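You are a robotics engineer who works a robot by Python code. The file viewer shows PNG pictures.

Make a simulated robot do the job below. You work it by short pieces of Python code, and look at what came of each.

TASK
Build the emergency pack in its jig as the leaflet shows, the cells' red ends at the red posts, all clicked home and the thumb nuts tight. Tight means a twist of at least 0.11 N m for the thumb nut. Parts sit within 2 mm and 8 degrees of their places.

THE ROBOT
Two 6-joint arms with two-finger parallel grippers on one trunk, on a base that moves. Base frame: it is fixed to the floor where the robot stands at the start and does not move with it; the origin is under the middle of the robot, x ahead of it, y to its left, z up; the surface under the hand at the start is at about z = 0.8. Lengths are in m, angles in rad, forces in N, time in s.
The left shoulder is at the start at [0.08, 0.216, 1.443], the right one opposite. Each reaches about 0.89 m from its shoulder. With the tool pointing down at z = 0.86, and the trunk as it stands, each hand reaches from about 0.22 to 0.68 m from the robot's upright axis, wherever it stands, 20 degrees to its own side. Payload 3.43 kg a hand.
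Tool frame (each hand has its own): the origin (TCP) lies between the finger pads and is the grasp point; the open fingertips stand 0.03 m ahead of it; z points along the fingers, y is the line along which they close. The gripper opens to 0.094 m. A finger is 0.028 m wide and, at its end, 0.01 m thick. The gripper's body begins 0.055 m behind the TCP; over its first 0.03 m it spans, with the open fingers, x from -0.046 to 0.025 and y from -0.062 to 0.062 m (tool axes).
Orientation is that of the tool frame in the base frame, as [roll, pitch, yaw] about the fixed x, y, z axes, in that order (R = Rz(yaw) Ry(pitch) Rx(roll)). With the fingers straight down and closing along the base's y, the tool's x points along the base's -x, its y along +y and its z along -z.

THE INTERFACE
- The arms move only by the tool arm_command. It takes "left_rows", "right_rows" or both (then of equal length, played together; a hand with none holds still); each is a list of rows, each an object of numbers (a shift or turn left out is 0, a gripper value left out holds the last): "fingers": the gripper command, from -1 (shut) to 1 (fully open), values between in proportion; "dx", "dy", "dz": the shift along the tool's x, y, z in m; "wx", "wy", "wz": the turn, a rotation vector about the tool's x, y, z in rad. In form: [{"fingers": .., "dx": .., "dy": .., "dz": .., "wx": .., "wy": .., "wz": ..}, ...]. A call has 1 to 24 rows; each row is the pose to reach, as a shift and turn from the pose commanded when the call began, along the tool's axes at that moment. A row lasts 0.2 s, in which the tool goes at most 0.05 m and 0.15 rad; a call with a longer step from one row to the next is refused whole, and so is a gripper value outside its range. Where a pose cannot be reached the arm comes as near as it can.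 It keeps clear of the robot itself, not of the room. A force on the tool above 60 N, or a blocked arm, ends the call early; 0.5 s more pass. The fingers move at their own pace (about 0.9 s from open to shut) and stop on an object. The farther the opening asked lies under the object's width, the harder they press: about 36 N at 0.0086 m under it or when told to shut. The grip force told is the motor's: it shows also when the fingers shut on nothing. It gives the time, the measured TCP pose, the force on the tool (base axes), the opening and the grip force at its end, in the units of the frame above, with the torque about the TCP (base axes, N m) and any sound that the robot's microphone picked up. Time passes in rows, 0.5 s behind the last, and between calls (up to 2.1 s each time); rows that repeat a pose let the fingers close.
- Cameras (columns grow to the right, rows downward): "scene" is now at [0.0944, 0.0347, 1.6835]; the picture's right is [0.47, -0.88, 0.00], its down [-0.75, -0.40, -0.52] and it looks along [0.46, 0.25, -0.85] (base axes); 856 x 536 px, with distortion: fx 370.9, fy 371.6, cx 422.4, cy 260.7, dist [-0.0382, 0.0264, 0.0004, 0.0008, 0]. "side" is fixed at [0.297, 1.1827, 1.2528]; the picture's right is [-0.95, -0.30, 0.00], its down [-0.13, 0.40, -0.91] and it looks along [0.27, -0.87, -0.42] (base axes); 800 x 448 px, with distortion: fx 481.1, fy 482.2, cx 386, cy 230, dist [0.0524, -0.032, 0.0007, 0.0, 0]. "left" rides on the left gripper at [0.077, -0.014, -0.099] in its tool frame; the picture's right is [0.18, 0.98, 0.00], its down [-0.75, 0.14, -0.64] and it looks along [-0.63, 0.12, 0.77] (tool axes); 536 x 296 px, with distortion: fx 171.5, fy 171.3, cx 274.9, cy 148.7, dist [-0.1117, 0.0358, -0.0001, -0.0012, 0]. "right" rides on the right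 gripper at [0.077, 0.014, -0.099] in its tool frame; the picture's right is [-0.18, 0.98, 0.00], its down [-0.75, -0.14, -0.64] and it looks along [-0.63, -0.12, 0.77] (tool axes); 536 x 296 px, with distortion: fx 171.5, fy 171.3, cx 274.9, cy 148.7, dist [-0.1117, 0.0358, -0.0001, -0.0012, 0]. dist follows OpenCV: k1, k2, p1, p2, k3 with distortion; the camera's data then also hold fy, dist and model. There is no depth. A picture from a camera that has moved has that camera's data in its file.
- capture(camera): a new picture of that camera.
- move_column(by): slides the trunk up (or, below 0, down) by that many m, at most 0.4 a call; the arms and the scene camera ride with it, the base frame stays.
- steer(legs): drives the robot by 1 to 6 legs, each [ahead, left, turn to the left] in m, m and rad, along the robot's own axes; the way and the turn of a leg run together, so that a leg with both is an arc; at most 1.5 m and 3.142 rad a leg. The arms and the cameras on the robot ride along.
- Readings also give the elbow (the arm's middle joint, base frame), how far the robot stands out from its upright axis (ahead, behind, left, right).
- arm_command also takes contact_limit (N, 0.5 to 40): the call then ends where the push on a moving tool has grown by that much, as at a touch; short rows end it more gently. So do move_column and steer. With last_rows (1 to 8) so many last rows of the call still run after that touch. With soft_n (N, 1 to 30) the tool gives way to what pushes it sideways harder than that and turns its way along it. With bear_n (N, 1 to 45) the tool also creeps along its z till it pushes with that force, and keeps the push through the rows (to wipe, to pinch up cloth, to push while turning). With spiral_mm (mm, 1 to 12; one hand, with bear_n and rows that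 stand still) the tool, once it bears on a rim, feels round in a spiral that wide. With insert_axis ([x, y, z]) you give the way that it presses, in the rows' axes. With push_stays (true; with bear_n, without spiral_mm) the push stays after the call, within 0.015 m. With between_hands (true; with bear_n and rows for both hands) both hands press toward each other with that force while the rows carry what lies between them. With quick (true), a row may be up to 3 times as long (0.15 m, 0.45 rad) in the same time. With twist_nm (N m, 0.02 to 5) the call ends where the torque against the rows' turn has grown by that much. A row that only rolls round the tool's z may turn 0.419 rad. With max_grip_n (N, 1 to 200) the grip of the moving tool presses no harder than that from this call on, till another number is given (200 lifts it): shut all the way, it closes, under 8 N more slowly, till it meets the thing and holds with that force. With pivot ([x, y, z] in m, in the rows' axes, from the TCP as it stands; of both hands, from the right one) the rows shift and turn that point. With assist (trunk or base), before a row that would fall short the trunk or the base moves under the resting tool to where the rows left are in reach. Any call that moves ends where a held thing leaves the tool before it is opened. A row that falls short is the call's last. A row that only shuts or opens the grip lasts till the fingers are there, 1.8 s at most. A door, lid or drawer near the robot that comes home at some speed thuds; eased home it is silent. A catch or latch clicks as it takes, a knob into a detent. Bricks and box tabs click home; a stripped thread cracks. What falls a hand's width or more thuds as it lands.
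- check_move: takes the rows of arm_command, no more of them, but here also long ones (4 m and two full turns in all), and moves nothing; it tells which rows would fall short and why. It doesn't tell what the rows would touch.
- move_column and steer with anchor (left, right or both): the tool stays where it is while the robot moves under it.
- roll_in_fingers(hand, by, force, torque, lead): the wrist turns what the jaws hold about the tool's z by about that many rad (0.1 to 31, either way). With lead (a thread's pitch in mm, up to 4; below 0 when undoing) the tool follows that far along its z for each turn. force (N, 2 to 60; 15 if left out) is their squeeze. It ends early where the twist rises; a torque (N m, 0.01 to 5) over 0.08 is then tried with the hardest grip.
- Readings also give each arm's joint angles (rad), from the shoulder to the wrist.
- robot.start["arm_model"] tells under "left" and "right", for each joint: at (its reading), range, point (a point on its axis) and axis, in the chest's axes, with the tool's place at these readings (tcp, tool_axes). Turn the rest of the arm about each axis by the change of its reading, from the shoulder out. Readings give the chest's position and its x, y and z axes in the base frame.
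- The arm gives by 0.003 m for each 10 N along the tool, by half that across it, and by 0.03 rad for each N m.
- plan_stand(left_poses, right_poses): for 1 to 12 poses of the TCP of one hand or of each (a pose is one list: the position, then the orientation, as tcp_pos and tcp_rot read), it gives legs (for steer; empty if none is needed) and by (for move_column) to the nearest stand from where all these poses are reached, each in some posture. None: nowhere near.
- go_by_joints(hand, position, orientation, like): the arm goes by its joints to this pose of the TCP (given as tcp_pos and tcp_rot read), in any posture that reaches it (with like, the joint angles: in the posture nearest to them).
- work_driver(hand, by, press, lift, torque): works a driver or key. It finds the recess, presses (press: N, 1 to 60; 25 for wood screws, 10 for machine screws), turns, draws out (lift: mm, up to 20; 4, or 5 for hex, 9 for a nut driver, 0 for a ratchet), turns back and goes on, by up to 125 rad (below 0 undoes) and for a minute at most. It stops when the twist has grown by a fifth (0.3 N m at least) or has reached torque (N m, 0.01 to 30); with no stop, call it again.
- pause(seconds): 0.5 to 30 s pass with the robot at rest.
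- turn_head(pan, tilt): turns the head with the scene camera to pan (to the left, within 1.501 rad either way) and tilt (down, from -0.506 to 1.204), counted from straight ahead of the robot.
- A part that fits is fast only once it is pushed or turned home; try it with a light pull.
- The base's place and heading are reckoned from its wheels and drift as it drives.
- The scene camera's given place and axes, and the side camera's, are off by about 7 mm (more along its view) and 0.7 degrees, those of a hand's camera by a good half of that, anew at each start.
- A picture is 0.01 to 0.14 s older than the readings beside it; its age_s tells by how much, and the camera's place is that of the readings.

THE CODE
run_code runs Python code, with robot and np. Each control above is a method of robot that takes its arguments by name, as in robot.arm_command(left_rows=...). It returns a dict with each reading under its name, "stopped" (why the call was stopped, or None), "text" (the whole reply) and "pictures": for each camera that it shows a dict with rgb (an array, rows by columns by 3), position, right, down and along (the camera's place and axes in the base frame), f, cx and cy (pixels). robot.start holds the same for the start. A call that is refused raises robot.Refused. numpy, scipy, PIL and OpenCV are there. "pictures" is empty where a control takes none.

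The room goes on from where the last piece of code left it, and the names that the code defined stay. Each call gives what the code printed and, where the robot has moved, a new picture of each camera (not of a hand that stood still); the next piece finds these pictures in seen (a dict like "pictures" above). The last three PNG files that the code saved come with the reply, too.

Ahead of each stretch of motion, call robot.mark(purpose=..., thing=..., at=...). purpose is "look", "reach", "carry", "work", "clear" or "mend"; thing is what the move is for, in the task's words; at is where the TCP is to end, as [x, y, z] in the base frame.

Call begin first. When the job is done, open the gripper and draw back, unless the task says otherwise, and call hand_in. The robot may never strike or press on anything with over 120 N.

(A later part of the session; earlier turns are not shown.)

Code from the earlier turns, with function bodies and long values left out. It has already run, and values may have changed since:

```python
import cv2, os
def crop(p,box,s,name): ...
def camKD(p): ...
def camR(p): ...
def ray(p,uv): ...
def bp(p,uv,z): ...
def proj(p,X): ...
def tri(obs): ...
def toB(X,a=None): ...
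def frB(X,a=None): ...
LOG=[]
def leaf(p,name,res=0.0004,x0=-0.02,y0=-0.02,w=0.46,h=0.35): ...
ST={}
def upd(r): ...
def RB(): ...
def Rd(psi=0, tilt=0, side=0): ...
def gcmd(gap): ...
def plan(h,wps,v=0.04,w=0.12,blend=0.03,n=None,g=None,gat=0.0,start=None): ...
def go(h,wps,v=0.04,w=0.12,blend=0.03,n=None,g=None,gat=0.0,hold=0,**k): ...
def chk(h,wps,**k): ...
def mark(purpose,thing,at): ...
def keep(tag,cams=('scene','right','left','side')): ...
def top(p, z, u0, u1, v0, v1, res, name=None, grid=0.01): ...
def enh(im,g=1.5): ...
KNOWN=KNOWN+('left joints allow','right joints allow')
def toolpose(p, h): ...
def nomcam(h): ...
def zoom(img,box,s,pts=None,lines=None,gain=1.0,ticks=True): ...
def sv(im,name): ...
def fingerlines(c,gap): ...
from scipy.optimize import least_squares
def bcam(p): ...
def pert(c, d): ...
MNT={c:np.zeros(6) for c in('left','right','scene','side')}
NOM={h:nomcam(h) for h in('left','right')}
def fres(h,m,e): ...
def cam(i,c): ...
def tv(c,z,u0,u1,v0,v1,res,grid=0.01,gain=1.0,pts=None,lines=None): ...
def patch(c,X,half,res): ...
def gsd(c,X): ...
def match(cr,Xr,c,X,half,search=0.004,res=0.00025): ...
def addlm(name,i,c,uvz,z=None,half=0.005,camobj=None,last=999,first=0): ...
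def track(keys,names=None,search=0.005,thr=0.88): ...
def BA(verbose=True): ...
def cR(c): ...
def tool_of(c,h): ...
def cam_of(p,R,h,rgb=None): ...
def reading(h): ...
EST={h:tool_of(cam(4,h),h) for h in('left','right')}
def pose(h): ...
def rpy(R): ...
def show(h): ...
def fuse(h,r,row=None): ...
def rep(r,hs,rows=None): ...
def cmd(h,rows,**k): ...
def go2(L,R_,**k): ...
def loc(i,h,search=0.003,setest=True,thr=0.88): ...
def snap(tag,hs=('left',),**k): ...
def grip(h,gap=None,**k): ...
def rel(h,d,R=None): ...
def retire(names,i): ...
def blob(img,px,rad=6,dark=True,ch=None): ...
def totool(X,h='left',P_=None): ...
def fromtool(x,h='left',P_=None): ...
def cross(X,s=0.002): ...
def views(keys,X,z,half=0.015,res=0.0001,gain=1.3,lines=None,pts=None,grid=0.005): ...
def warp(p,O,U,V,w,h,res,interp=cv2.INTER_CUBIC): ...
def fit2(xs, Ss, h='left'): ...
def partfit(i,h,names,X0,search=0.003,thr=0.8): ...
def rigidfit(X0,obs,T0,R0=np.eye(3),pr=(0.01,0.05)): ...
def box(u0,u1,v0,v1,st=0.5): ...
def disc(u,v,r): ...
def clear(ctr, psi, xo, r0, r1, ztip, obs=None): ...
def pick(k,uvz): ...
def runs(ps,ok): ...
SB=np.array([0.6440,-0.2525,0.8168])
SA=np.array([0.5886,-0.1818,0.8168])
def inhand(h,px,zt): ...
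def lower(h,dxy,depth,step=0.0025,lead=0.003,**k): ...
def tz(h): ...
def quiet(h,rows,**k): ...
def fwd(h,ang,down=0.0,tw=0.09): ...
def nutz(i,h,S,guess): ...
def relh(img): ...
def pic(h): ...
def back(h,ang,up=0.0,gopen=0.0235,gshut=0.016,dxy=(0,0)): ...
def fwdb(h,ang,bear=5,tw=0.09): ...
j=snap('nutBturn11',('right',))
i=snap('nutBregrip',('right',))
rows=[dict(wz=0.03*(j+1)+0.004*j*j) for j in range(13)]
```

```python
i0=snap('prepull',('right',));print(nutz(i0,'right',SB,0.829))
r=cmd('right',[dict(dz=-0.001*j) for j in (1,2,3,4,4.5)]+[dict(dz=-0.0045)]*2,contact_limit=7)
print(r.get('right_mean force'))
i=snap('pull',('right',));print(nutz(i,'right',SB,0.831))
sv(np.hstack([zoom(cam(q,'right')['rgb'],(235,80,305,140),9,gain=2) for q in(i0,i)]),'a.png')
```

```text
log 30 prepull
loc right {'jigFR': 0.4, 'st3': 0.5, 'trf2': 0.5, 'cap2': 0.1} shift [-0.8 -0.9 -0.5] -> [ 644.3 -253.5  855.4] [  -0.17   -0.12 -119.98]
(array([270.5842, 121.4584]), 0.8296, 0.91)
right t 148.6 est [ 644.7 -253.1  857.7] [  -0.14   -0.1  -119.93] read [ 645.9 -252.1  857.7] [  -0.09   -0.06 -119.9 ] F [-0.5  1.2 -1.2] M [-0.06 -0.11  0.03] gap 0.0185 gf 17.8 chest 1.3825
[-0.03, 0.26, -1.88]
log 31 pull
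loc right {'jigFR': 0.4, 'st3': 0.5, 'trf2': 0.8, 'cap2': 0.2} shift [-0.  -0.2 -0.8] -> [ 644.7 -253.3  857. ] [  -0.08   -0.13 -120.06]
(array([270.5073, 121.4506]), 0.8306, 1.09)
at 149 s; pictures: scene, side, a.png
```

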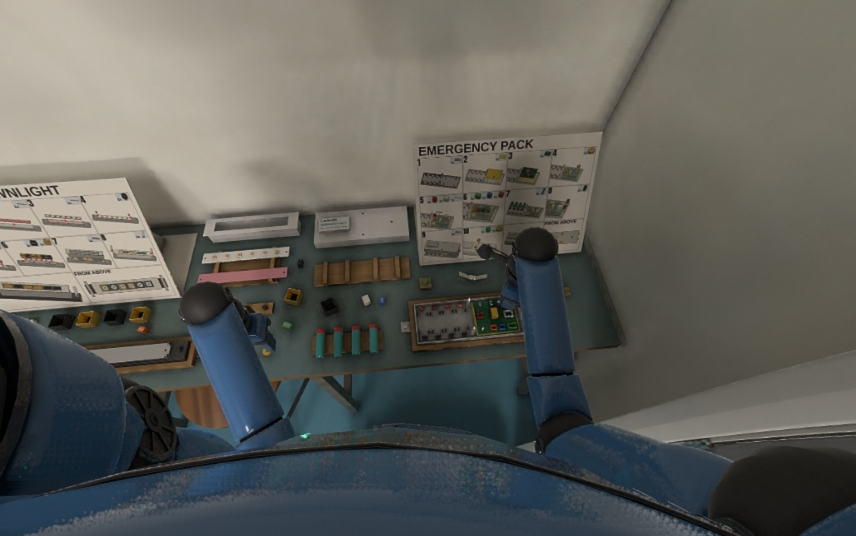

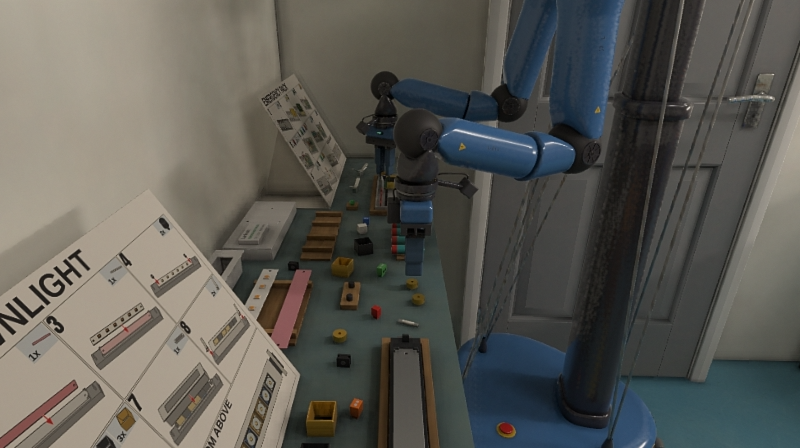

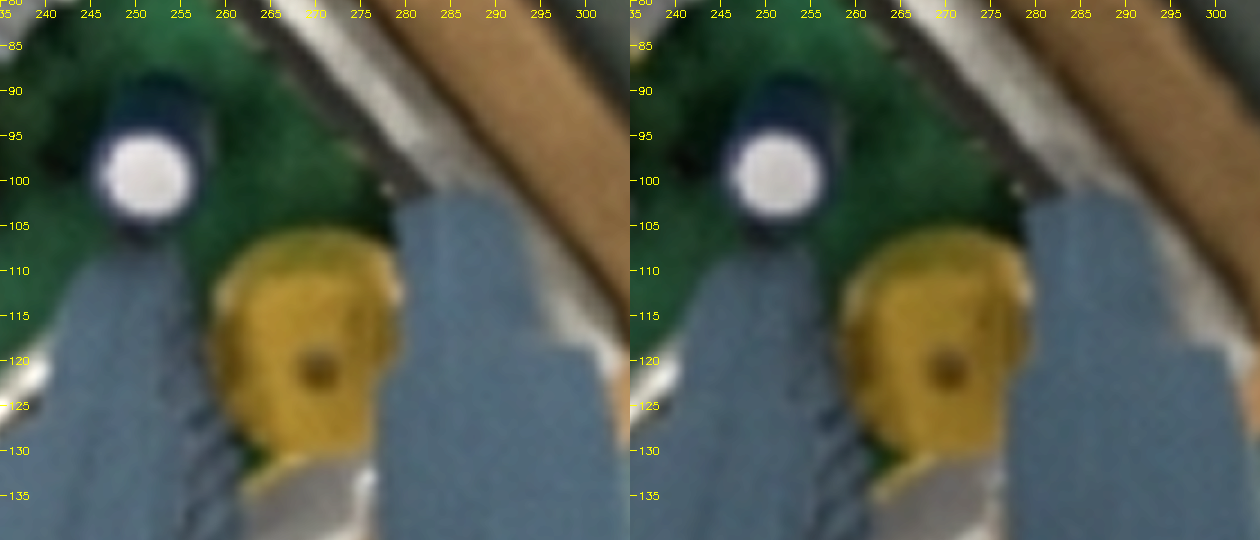

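```python
r=cmd('right',[dict(dz=0.002),dict(dz=0.003),dict(dz=0.003,fingers=gcmd(0.028)),dict(dz=0.003)])
i=snap('openlook',('right',));print(nutz(i,'right',SB,0.830))
m=pert(NOM['right'],MNT['right']);px=blob(cam(i,'right')['rgb'],(270.5,121.4),4);print(px,[inhand('right',px,z).round(4) for z in(0.024,0.026,0.028)])
sv(zoom(cam(i,'right')['rgb'],(215,70,325,150),12,gain=2,lines=fingerlines(m,0.028)),'a.png')
```

```text
right t 149.8 est [ 644.8 -253.2  857.1] [  -0.31    0.01 -119.79] read [ 646.6 -252.1  856.4] [  -0.32    0.06 -119.84] F [ 0.1 -0.6  0.5] M [ 0.01  0.01 -0.03] gap 0.0276 gf 0.1 chest 1.3825
log 32 openlook
loc right {'jigFR': 0.4, 'bp2': 0.4, 'st3': 0.8, 'trf2': 0.5, 'cap2': 0.3} shift [-0.1 -0.1 -1. ] -> [ 644.8 -253.3  856.1] [  -0.33    0.02 -119.86]
(array([270.098 , 121.1199]), 0.8289, 0.59)
[270.098  121.1199] [array([0.002, 0.   , 0.024]), array([ 0.0008, -0.0003,  0.026 ]), array([-0.0003, -0.0006,  0.028 ])]
at 150 s; pictures: scene, right, side, a.png
```

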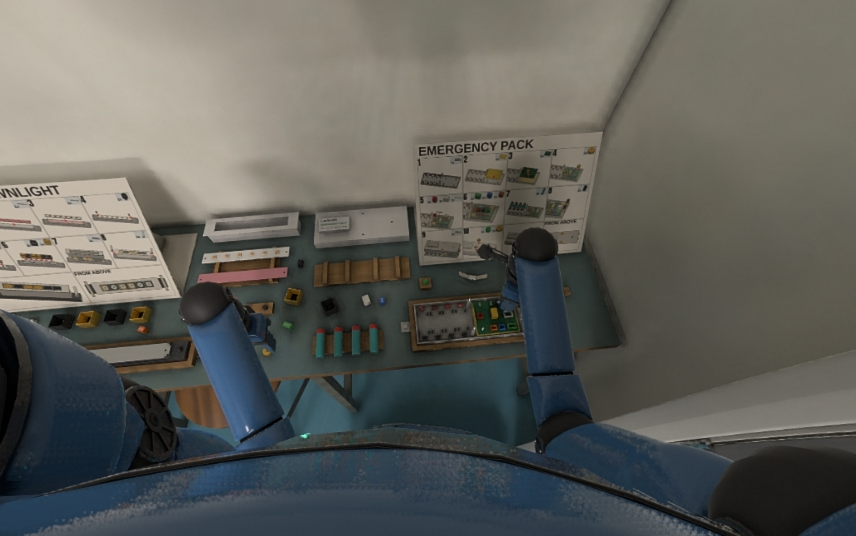

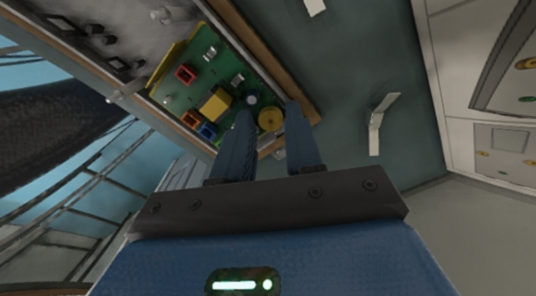

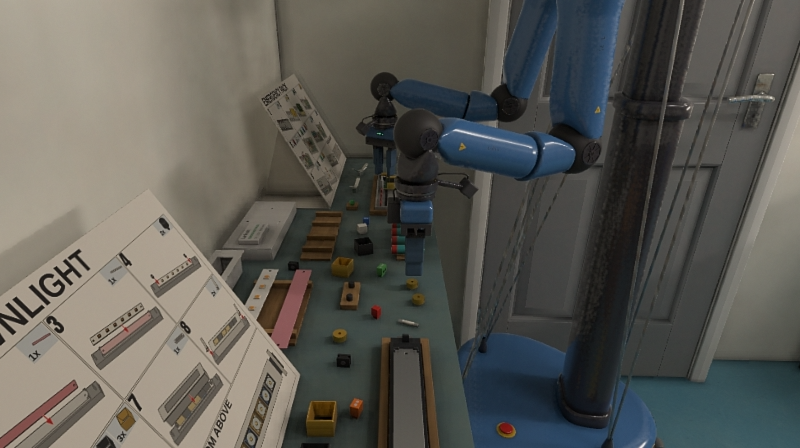

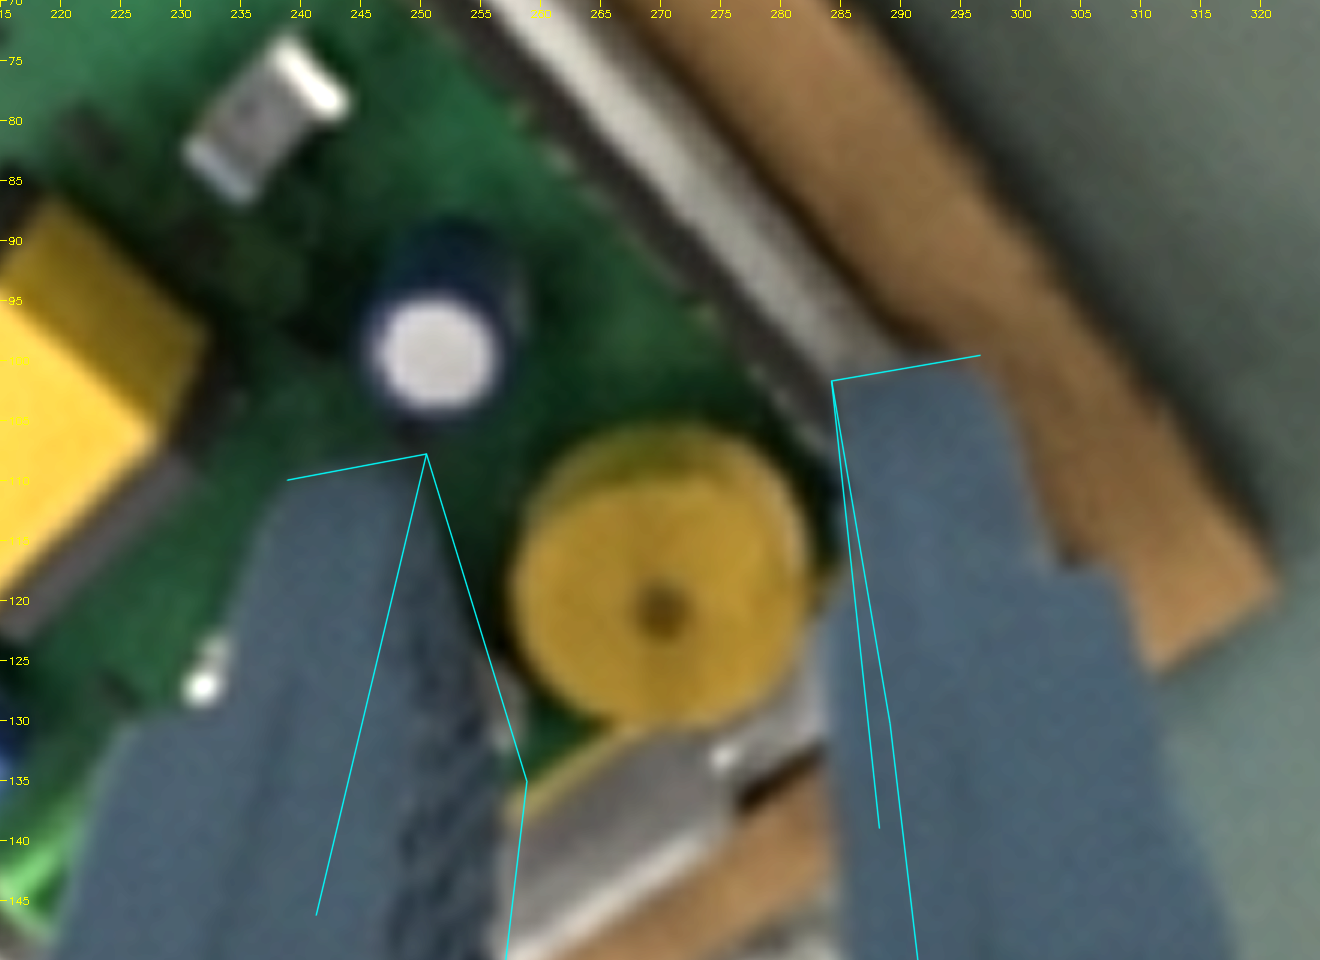

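```python
c=cam(32,'right');sv(zoom(c['rgb'],(100,0,420,175),5,gain=1.6),'a.png')
# relative pose of each picture against picture 21 from many tracked corners, depth by height guess
def relfit(i0,i1,h,pts,zs):
    a=cv2.cvtColor(LOG[i0]['pics'][h]['rgb'],cv2.COLOR_RGB2GRAY);c0=cam(i0,h);c1=cam(i1,h)
    X=np.array([bp(c0,p,z) for p,z in zip(pts,zs)]);ob=[];Xs=[]
    for x in X:
        q,s=match(c0,x,c1,x,0.007,0.003)
        if q is not None and s>0.85: ob.append(q);Xs.append(x)
    Xs=np.array(Xs);ob=np.array(ob)
    def f(d):
        e=(proj(pert(c1,d),Xs)-ob).ravel()/0.15
        return np.r_[np.sign(e)*np.sqrt(4*np.log1p(e*e/4)),d[:3]/0.003,d[3:]/0.005]
    s=least_squares(f,np.zeros(6),x_scale=1e-3);cc=pert(c1,s.x)
    return cc,len(ob),np.median(np.linalg.norm(proj(cc,Xs)-ob,axis=1))
g=cv2.cvtColor(c['rgb'],cv2.COLOR_RGB2GRAY);mask=np.zeros_like(g);mask[8:150,150:400]=255;mask[95:,222:315]=0;mask[120:,:215]=0
pts=cv2.goodFeaturesToTrack(cv2.GaussianBlur(g,(0,0),0.8),40,0.02,9,mask=mask).reshape(-1,2)
zs=[0.827 if p[0]>360 else 0.818 for p in pts]
for j in(21,22,23,24,25,27,30,31,32):
    cc,n,e=relfit(32,j,'right',pts,zs);px=blob(cc['rgb'],(270.5,122),4)
    print(j,n,round(e,2),(tool_of(cc,'right')[0]*1000).round(1),'hole at z=.83',(bp(cc,px,0.83)*1000).round(2))
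```

```text
21 25 0.29 [ 644.3 -252.5  855.3] hole at z=.83 [ 643.16 -254.01  830.  ]
22 25 0.38 [ 644.  -253.3  855.1] hole at z=.83 [ 643.49 -253.93  830.  ]
23 24 0.62 [ 644.4 -253.2  854.7] hole at z=.83 [ 643.97 -253.66  830.  ]
24 25 0.46 [ 644.  -253.4  854.6] hole at z=.83 [ 644.5  -252.76  830.  ]
25 24 0.48 [ 644.5 -253.   854.6] hole at z=.83 [ 644.53 -253.05  830.  ]
27 25 0.24 [ 643.7 -254.1  855.3] hole at z=.83 [ 644.72 -252.68  830.  ]
30 31 0.41 [ 644.1 -253.4  855.7] hole at z=.83 [ 644.54 -252.87  830.  ]
31 31 0.22 [ 644.1 -253.1  857.1] hole at z=.83 [ 644.12 -253.25  830.  ]
32 32 0.0 [ 644.8 -253.3  856.1] hole at z=.83 [ 644.81 -252.39  830.  ]
at 150 s; pictures: a.png
```

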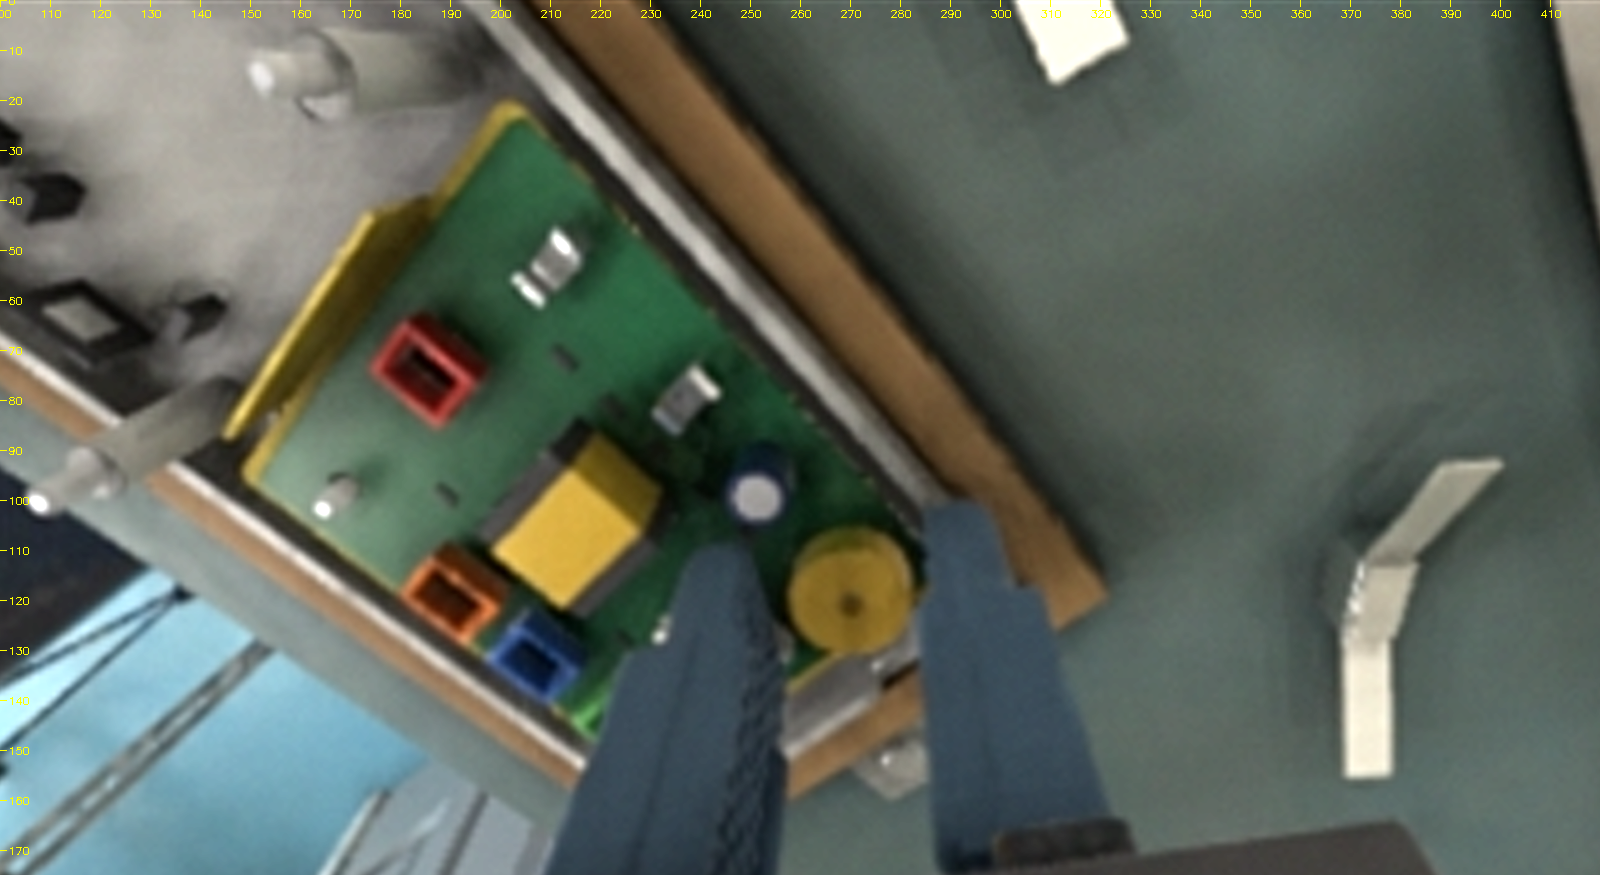

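```python
def rawpose(h):
    q,Rq=reading(h);t=tool_of(pert(bcam(robot.capture(camera=h)['pictures'][h]),MNT[h]),h);return (q+t[0])/2
HIST=[]
def strokes(h,n,ang,zt,S,gopen=0.026,gshut=0.0145,tw=0.08,psi0=None):
    hist=[]
    for k in range(n):
        a=ang if psi0 is None else np.radians(psi0-rpy(EST[h][1])[2])
        hist.append(rawpose(h));e=np.array([S[0],S[1],zt])-np.mean(hist[-3:],0)
        e=np.clip(e*(0.9 if k==0 else 0.25),-0.002,0.002)
        back(h,a,up=e[2],gopen=gopen,gshut=gshut,dxy=e[:2]*0.5)
        hist=[x+np.r_[e[:2]*0.5,e[2]] for x in hist]
        r=fwd(h,ang,0.0,tw=tw);px=blob(pic(h),(270.5,122) if h=='right' else (277,124),4);print('   hole',px.round(1))
        if r.get('stopped') or abs(tz(h))>0.1: return True
    return False
done=strokes('right',8,1.05,0.8547,[0.6450,-0.2522],psi0=-64)
i=snap('nutBturn13',())
cc,n,e=relfit(32,i,'right',pts,zs);px=blob(cc['rgb'],(270.5,122),4);print(n,round(e,2),(tool_of(cc,'right')[0]*1000).round(1),'hole at z=.83',(bp(cc,px,0.83)*1000).round(2),bp(cc,px,0.83)@[500,870,0])
```

```text
>> ['stopped in row 3 (right hand): the torque grew by the amount asked; the commanded pose is now the measured one']
right t 153.2 psi -89.3 p [ 645.7 -251.3  854.9] F [-0.1 -1.   1.2] Mz -0.08 gap 0.0188 17.7
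   hole [270.6 122.8]
log 33 nutBturn13
9 2.1 [ 645.1 -251.9  855. ] hole at z=.83 [ 644.93 -252.25  830.  ] 103.00654844011888
at 153 s; pictures: scene, right, side
```

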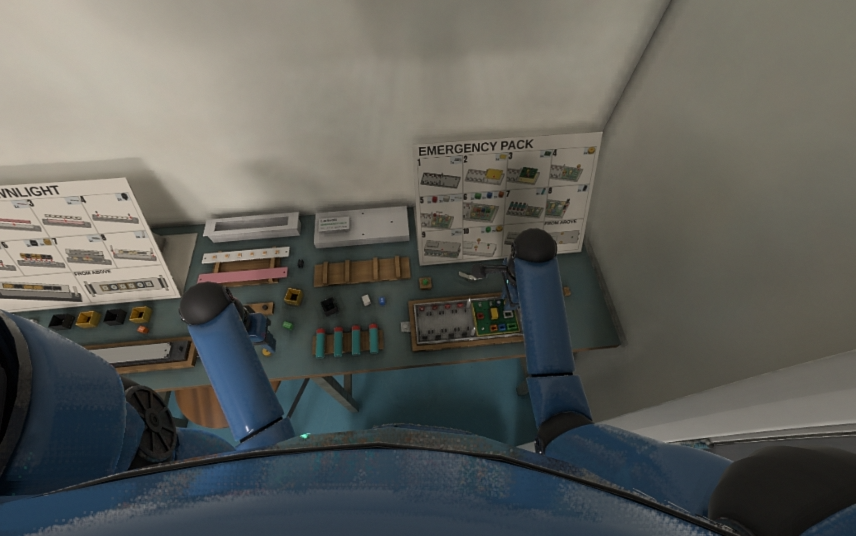

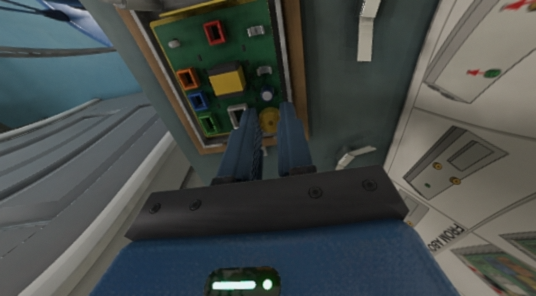

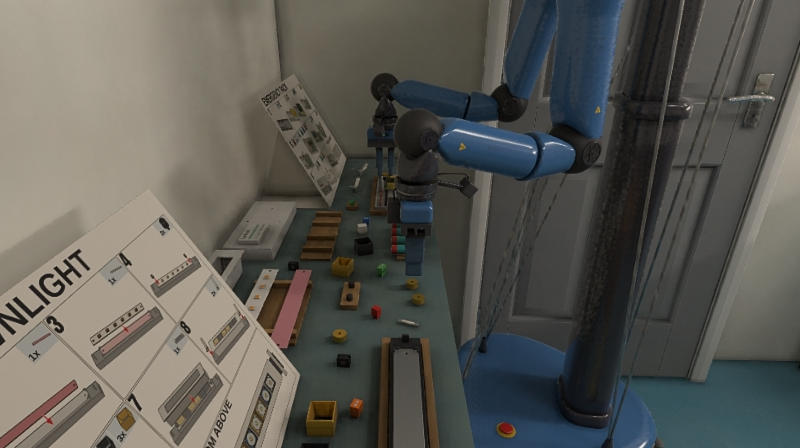

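```python
r=grip('right')
rows=[dict(wz=0.02*(j+1)) for j in range(24)]
r=cmd('right',rows,twist_nm=0.16)
print(r['text'])
```

```text
right t 153.8 est [ 645.6 -251.3  854.9] [ -0.25  -0.05 -89.26] read [ 646.2 -251.9  855.3] [ -0.32  -0.06 -89.24] F [ 0.4 -0.7  0.4] M [ 0.   -0.06  0.04] gap 0.0184 gf 36.3 chest 1.3825
right t 160.7 est [ 645.6 -251.7  854.5] [  -0.35   -0.11 -116.17] read [ 646.  -251.1  854.8] [  -0.38   -0.11 -116.17] F [-0.2 -0.4  1.3] M [-0.02 -0.    0.1 ] gap 0.0185 gf 35.6 chest 1.3825
t: 160.7
left_tcp_pos: [0.4734, 0.4663, 0.871]
left_tcp_rot: [-3.134, 0.001, -2.845]
left_force: [0.1, -0.9, -0.2]
left_torque: [0.02, -0.01, 0.01]
left_finger_gap: 0.0358
left_gripper_force: 0.1
left_joint angles: [0.628, -0.215, 0.0, 2.07, 0.007, -1.857, -0.431]
left_elbow: [0.2365, 0.2566, 1.0237]
right_tcp_pos: [0.6914, -0.049, 0.8548]
right_tcp_rot: [-3.135, 0.002, 1.414]
right_force: [-0.1, -0.4, 1.3]
right_torque: [-0.02, -0.01, 0.1]
right_finger_gap: 0.0185
right_gripper_force: 35.6
right_joint angles: [-0.145, 0.103, 0.0, 1.686, 0.0, -1.796, 1.972]
right_elbow: [0.3808, -0.1249, 1.0266]
right joints allow a turn about the tool's z of: [0.873, -4.887]
trunk travel left (down, up): [-0.715, 0.125]
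robot x, y, heading: [0.2104, 0.063, 0.1]
stands out: [0.524, 0.378, 0.43, 0.353]
chest position: [0.2102, 0.0632, 1.3825]
chest axes: [[0.995, 0.1001, -0.0001], [-0.1001, 0.995, 0.0], [0.0001, 0.0, 1.0]]
head pan, tilt: [0.099, 1.051]
at 161 s; pictures: scene, right, side
```

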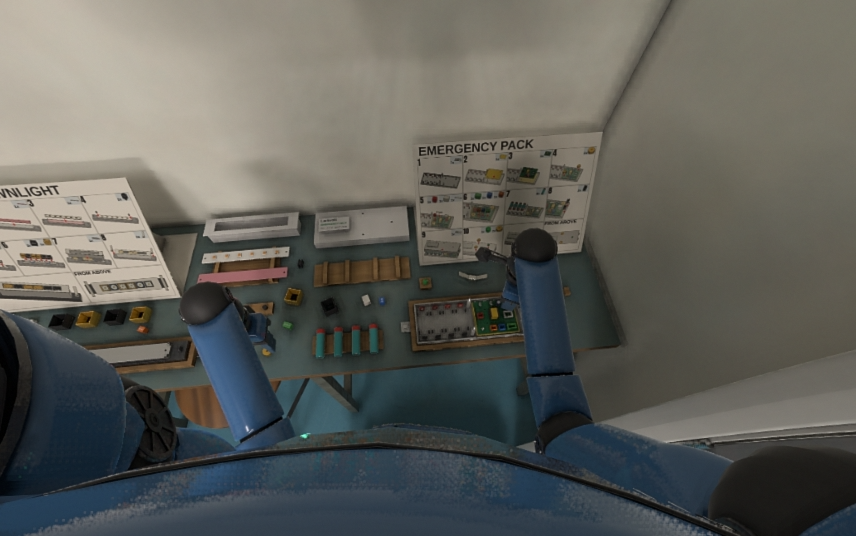

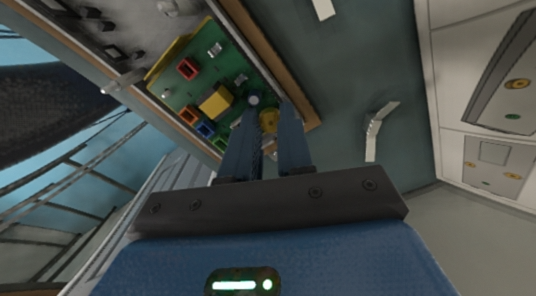

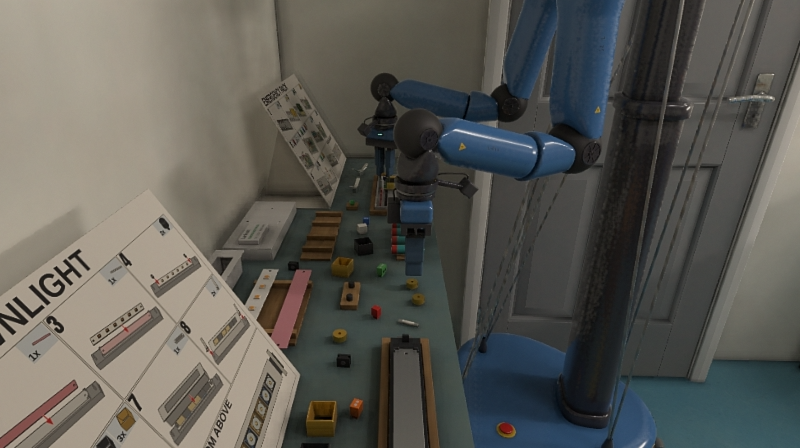

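```python
back('right',np.radians(52),gopen=0.026,gshut=0.0)
show('right')
rows=[dict(wz=0.05*(j+1)) for j in range(20)]
r=cmd('right',rows,twist_nm=0.17)
```

```text
right t 163.3 est [ 645.1 -252.   854.8] [ -0.17  -0.08 -64.54] read [ 645.2 -251.8  854.7] [ -0.21  -0.06 -64.61] F [ 0.9 -0.8 -0.4] M [ 0.04 -0.02  0.04] gap 0.0184 gf 35.8 chest 1.3825
right t 169.3 est [ 645.1 -251.8  854.9] [  -0.24   -0.33 -121.57] read [ 645.2 -251.8  854.5] [  -0.32   -0.34 -121.56] F [-0.5 -2.3  1.7] M [-0.   -0.01  0.13] gap 0.0184 gf 36.3 chest 1.3825
at 169 s; pictures: scene, right, side
```

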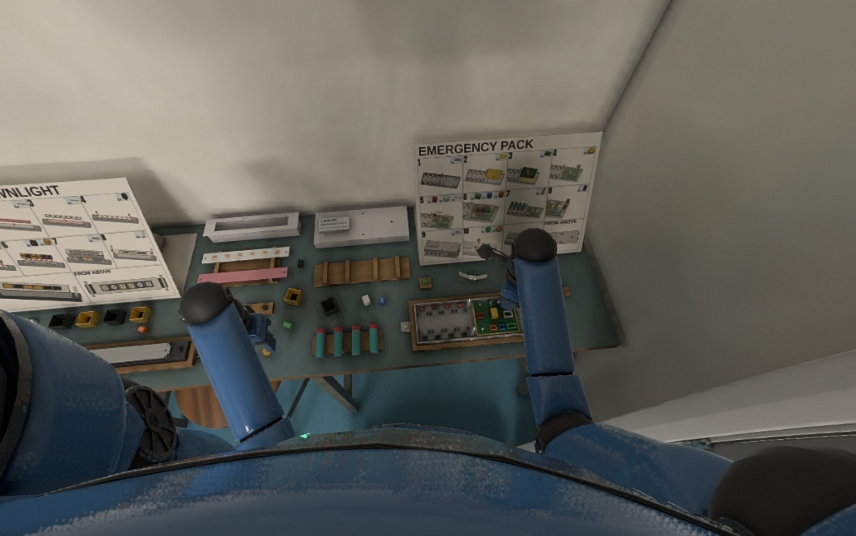

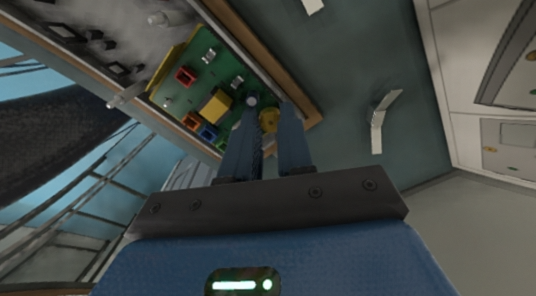

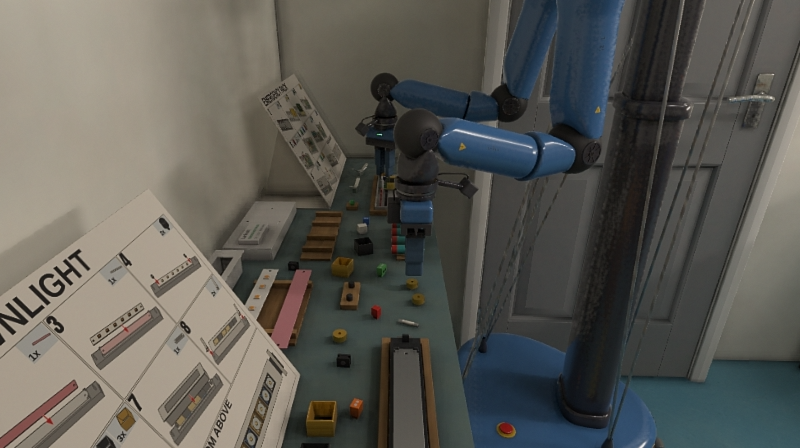

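```python
def meantz(h,n=6):
    v=[];o=[]
    for _ in range(n):
        r=robot.pause(seconds=0.5);upd(r);v.append(tz(h));o.append(tz('left' if h=='right' else 'right'))
        ex=[l for l in r['text'].split('\n') if not l.startswith(KNOWN)]
        if ex:print(ex)
    print(np.round(v,2),'mean',np.mean(v).round(3),'other',np.round(o,2));return np.mean(v)
meantz('right')
i=snap('nutBtight1',())
cc,n,e=relfit(32,i,'right',pts,zs);px=blob(cc['rgb'],(270.5,122),4);print(n,round(e,2),(tool_of(cc,'right')[0]*1000).round(1),'hole at z=.83',(bp(cc,px,0.83)*1000).round(2),bp(cc,px,0.83)@[500,870,0])
sv(np.hstack([zoom(cam(q,'right')['rgb'],(235,80,305,140),9,gain=2) for q in(30,i)]),'a.png')
```

```text
[0.09 0.05 0.04 0.04 0.06 0.04] mean 0.053 other [ 0.02 -0.01 -0.02 -0.01  0.02 -0.02]
log 34 nutBtight1
28 0.44 [ 644.1 -252.8  854.6] hole at z=.83 [ 644.33 -252.69  830.  ] 102.32717693424112
at 172 s; pictures: scene, side, a.png
```

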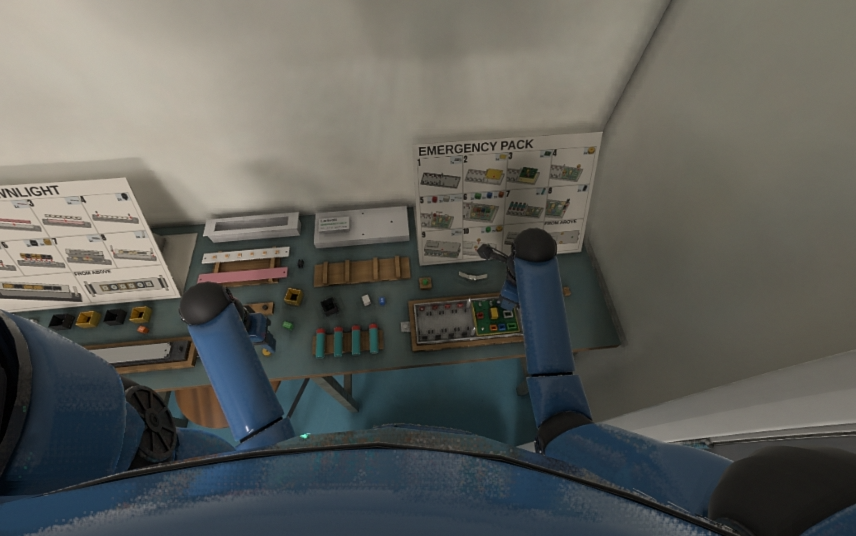

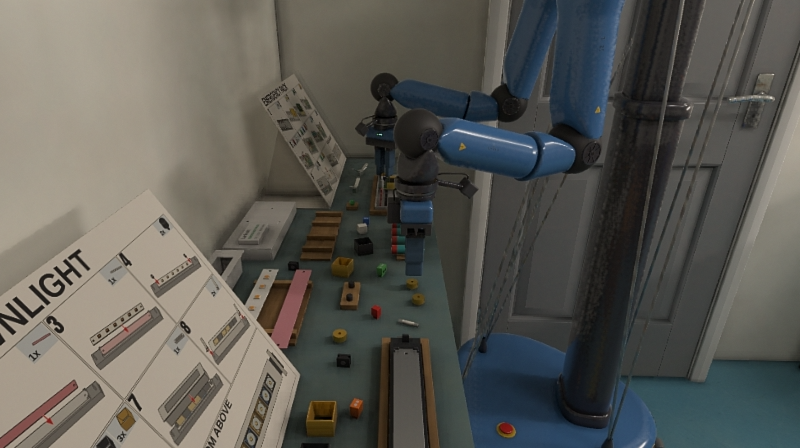

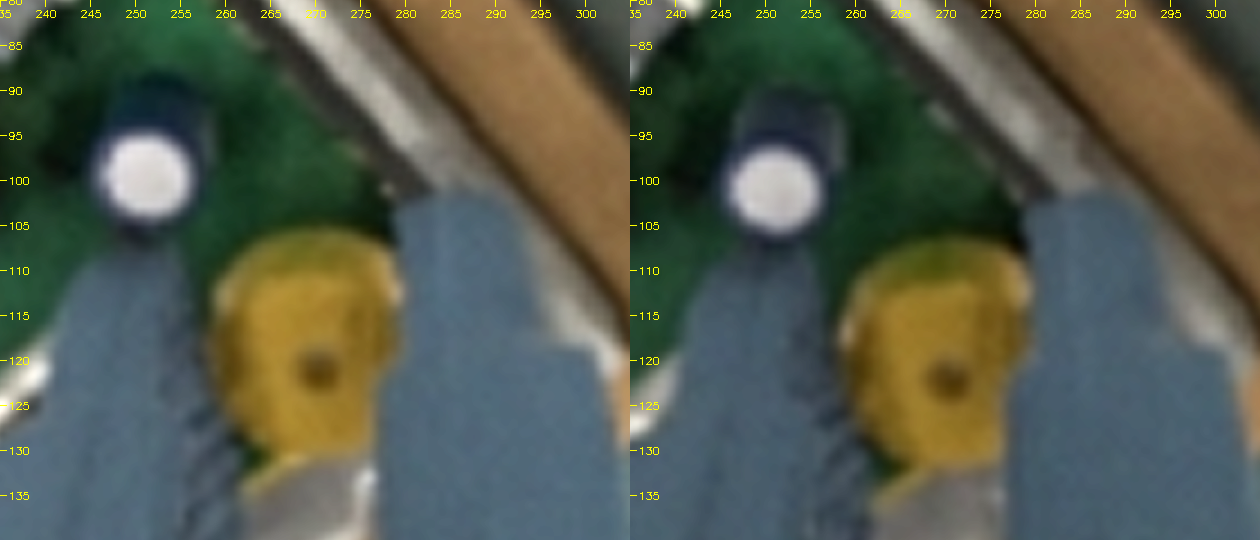

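```python
back('right',np.radians(57),gopen=0.026,gshut=0.0)
show('right')
rows=[dict(wz=0.05*(j+1)) for j in range(20)]
r=cmd('right',rows,twist_nm=0.16)
```

```text
right t 174.8 est [ 644.7 -251.8  854.9] [ -0.05   0.03 -64.82] read [ 645.1 -251.8  854.7] [ -0.03   0.   -64.84] F [-0.5 -0.6  2. ] M [-0.04  0.08  0.02] gap 0.0184 gf 35.8 chest 1.3825
>> stopped in row 4 (right hand): the torque grew by the amount asked; the commanded pose is now the measured one ['stopped in row 4 (right hand): the torque grew by the amount asked; the commanded pose is now the measured one']
right t 176.4 est [ 644.2 -251.6  855.4] [ -0.1    0.03 -72.71] read [ 644.4 -251.3  855.6] [ -0.09   0.   -72.74] F [-0.   0.5  1.9] M [-0.01 -0.02  0.  ] gap 0.0184 gf 35.7 chest 1.3825
at 176 s; pictures: scene, right, side
```

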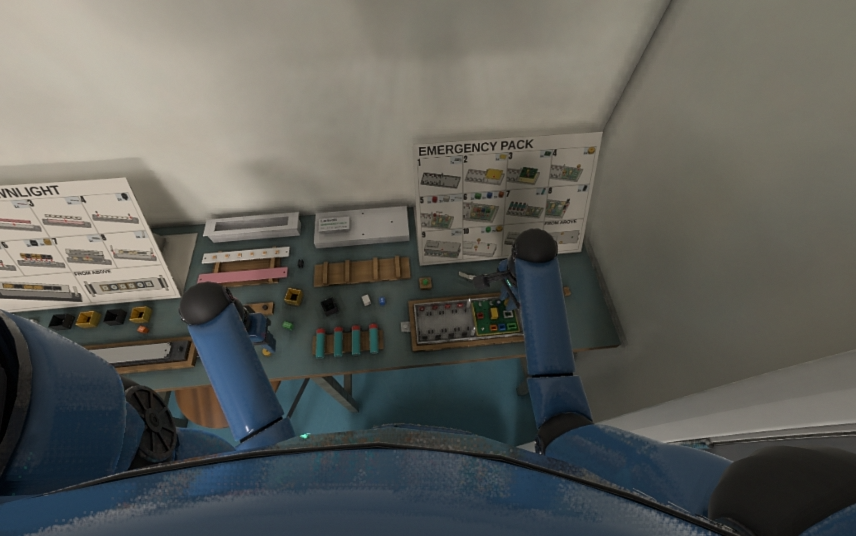

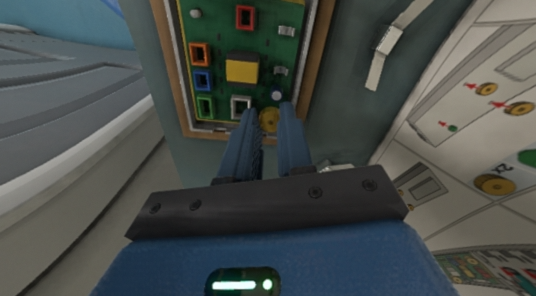

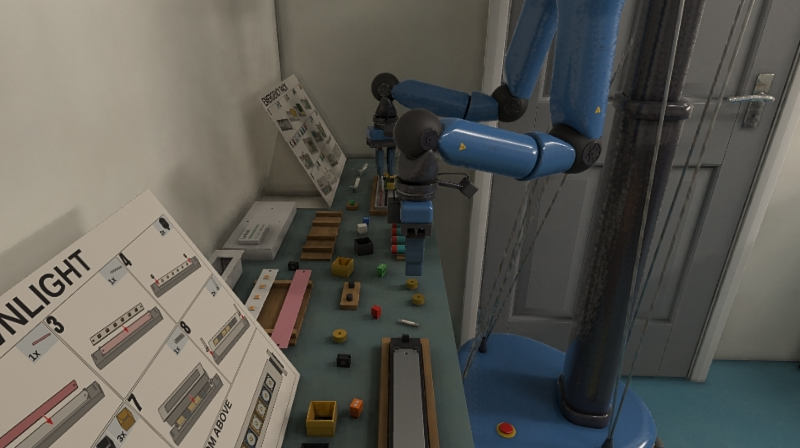

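```python
rows=[dict(wz=0.07*(j+1)) for j in range(12)]
r=cmd('right',rows,twist_nm=0.22)
```

```text
right t 179.9 est [ 644.8 -252.1  855.5] [  -0.02   -0.1  -120.67] read [ 645.1 -251.8  855. ] [   0.03   -0.17 -120.64] F [-0.6  0.5  0.3] M [-0.   -0.04  0.09] gap 0.0184 gf 35.8 chest 1.3825
at 180 s; pictures: scene, right, side
```

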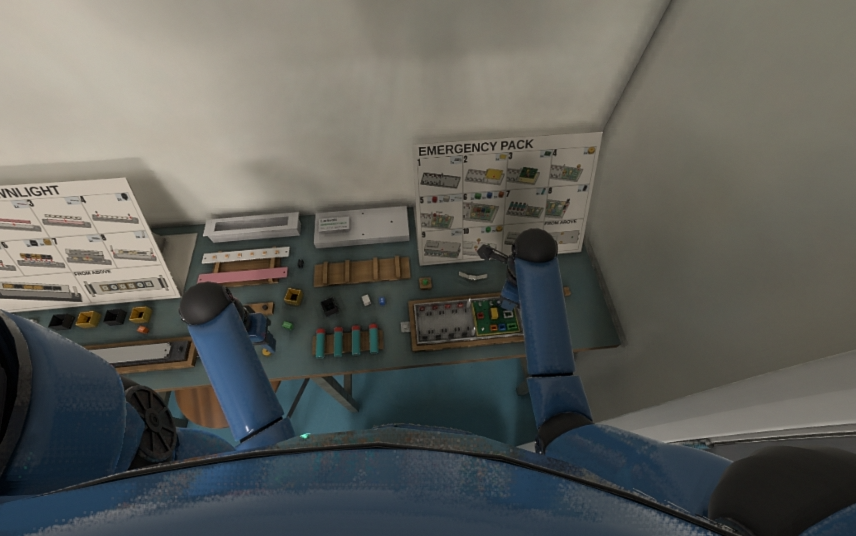

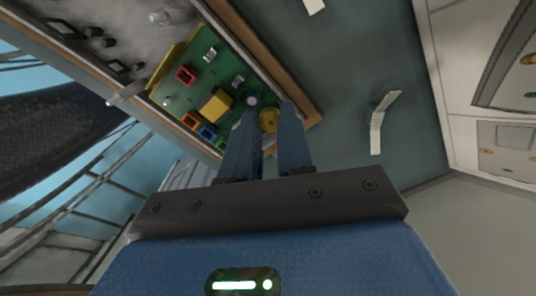

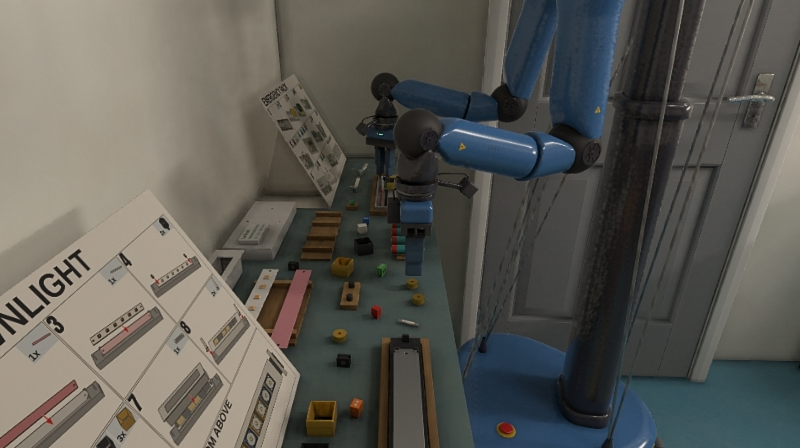

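```python
i=snap('nutBtight2',())
def avgpic(h,n=8): return np.mean([robot.capture(camera=h)['pictures'][h]['rgb'].astype(float) for _ in range(n)],0)
A=avgpic('right');print(np.abs(A-cam(i,'right')['rgb']).mean())
def nutcrop(img):
    px=blob(img,(270.5,122),4);g=img.astype(np.float32)
    M=np.array([[1/10,0,px[0]-15],[0,1/10,px[1]-19]]);z=cv2.warpAffine(g,M,(300,320),flags=cv2.INTER_CUBIC|cv2.WARP_INVERSE_MAP)
    z=z/z[150:250,100:200,0].mean()*170
    return np.clip(z,0,255).astype(np.uint8)
L=[nutcrop(cam(q,'right')['rgb']) for q in(21,22,23,24,25,27,30,31,34,i)]
sv(np.vstack([np.hstack(L[:5]),np.hstack(L[5:])]),'a.png')
```

```text
log 35 nutBtight2
3.900154789817803
at 180 s; pictures: a.png
```

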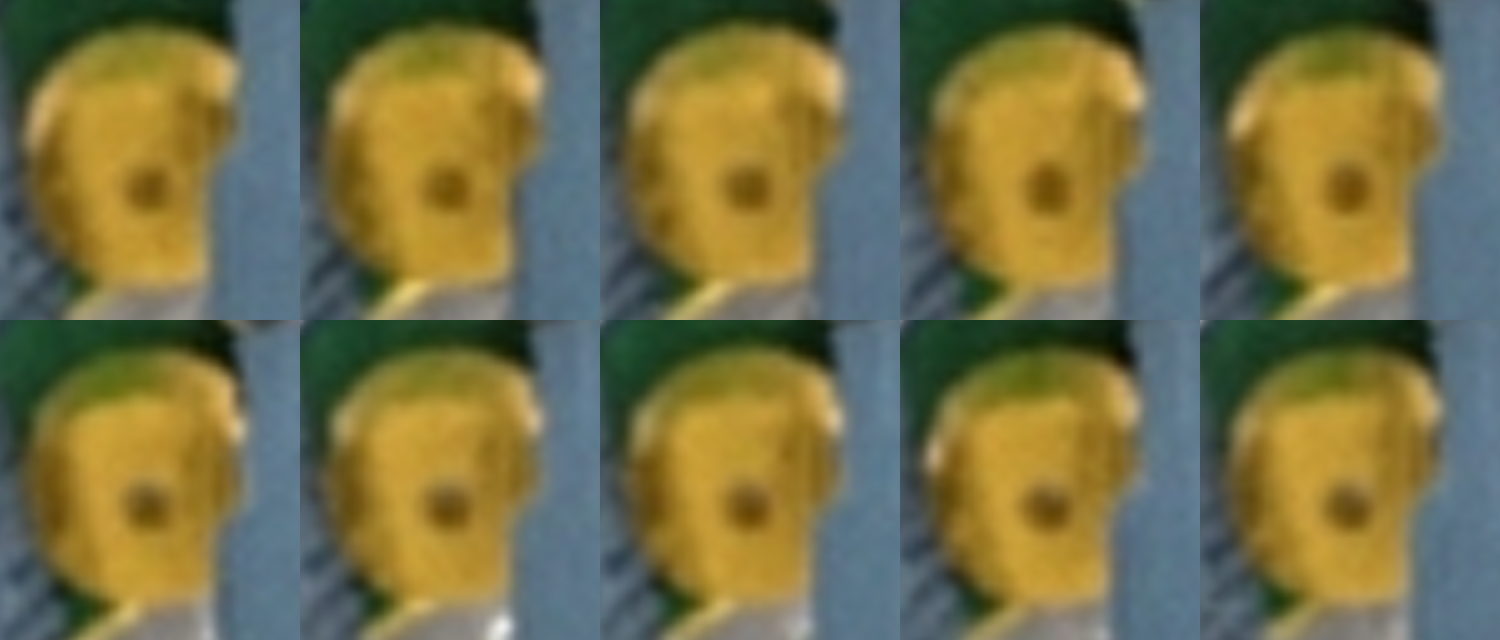

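```python
for xo in(6,7,8,9,10):
    ps=np.arange(-180,0,1);print(xo,runs(ps,[clear(SA[:2]*1000,p,xo,10,22.5,824.8)[0]>1.0 for p in ps]))
mark('clear','thumb nut',[0.585,-0.392,0.868])
r=grip('right',0.027)
mark('reach','thumb nut',[0.599,0.305,0.8375])
Rw=[rel('right',[0,0,0.035]),([0.61,-0.33,0.895],Rd(-25)),([0.585,-0.392,0.868],Rd(8))]
chk('right',Rw,w=0.14)
r=go2(dict(wps=[([0.599,0.305,0.852],None),([0.599,0.305,0.8372],None)],blend=0.006),dict(wps=Rw,w=0.14,blend=0.015))
i=snap('nutApick',('right',))
c=cam(i,'left');px=blob(c['rgb'],proj(c,[0.59,0.305,0.814]),4);print(px,bp(c,px,0.814),totool(bp(c,px,0.814)))
sv(tv(cam(i,'right'),0.8168,0.56,0.68,-0.29,-0.14,0.00013,0.01,1.4,pts=[SA,SB]),'a.png')
```

```text
6 [(-134, -100), (-87, -77)]
7 [(-137, -100), (-84, -74)]
8 [(-139, -100), (-81, -71)]
9 [(-142, -100), (-77, -68)]
10 [(-145, -100), (-73, -65)]
right t 180.8 est [ 645.  -251.8  855.7] [   0.01   -0.09 -120.7 ] read [ 646.3 -251.1  856.1] [   0.03   -0.06 -120.76] F [0.1 0.5 0.5] M [-0.05 -0.   -0.02] gap 0.0272 gf 0.1 chest 1.3825
every row is in reach
left t 185.2 est [598.9 304.6 837. ] [-0.46 -0.03 -0.25] read [598.3 304.6 836.2] [-0.44 -0.06 -0.2 ] F [-0.1  0.6 -0.3] M [0.03 0.02 0.  ] gap 0.0358 gf 0.0 chest 1.3825
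right t 185.2 est [ 584.1 -389.7  866.4] [0.33 0.03 7.9 ] read [ 584.9 -390.2  866.6] [0.32 0.   7.83] F [0.6 0.6 0.2] M [-0.    0.02  0.02] gap 0.0272 gf 0.1 chest 1.3825
log 36 nutApick
loc right {'bp1': 0.2, 'bp2': 0.4, 'st1': 0.3, 'wallFR': 0.1, 'boltR': 0.1, 'trf2': 0.7, 'cap2': 0.3} shift [ 0.3 -0.4 -0.1] -> [ 584.4 -390.1  866.4] [ 0.29 -0.02  7.94]
[277.1713 117.8069] [0.5893 0.3052 0.814 ] [0.0096 0.0008 0.023 ]
at 185 s; pictures: scene, right, left, side, a.png
```

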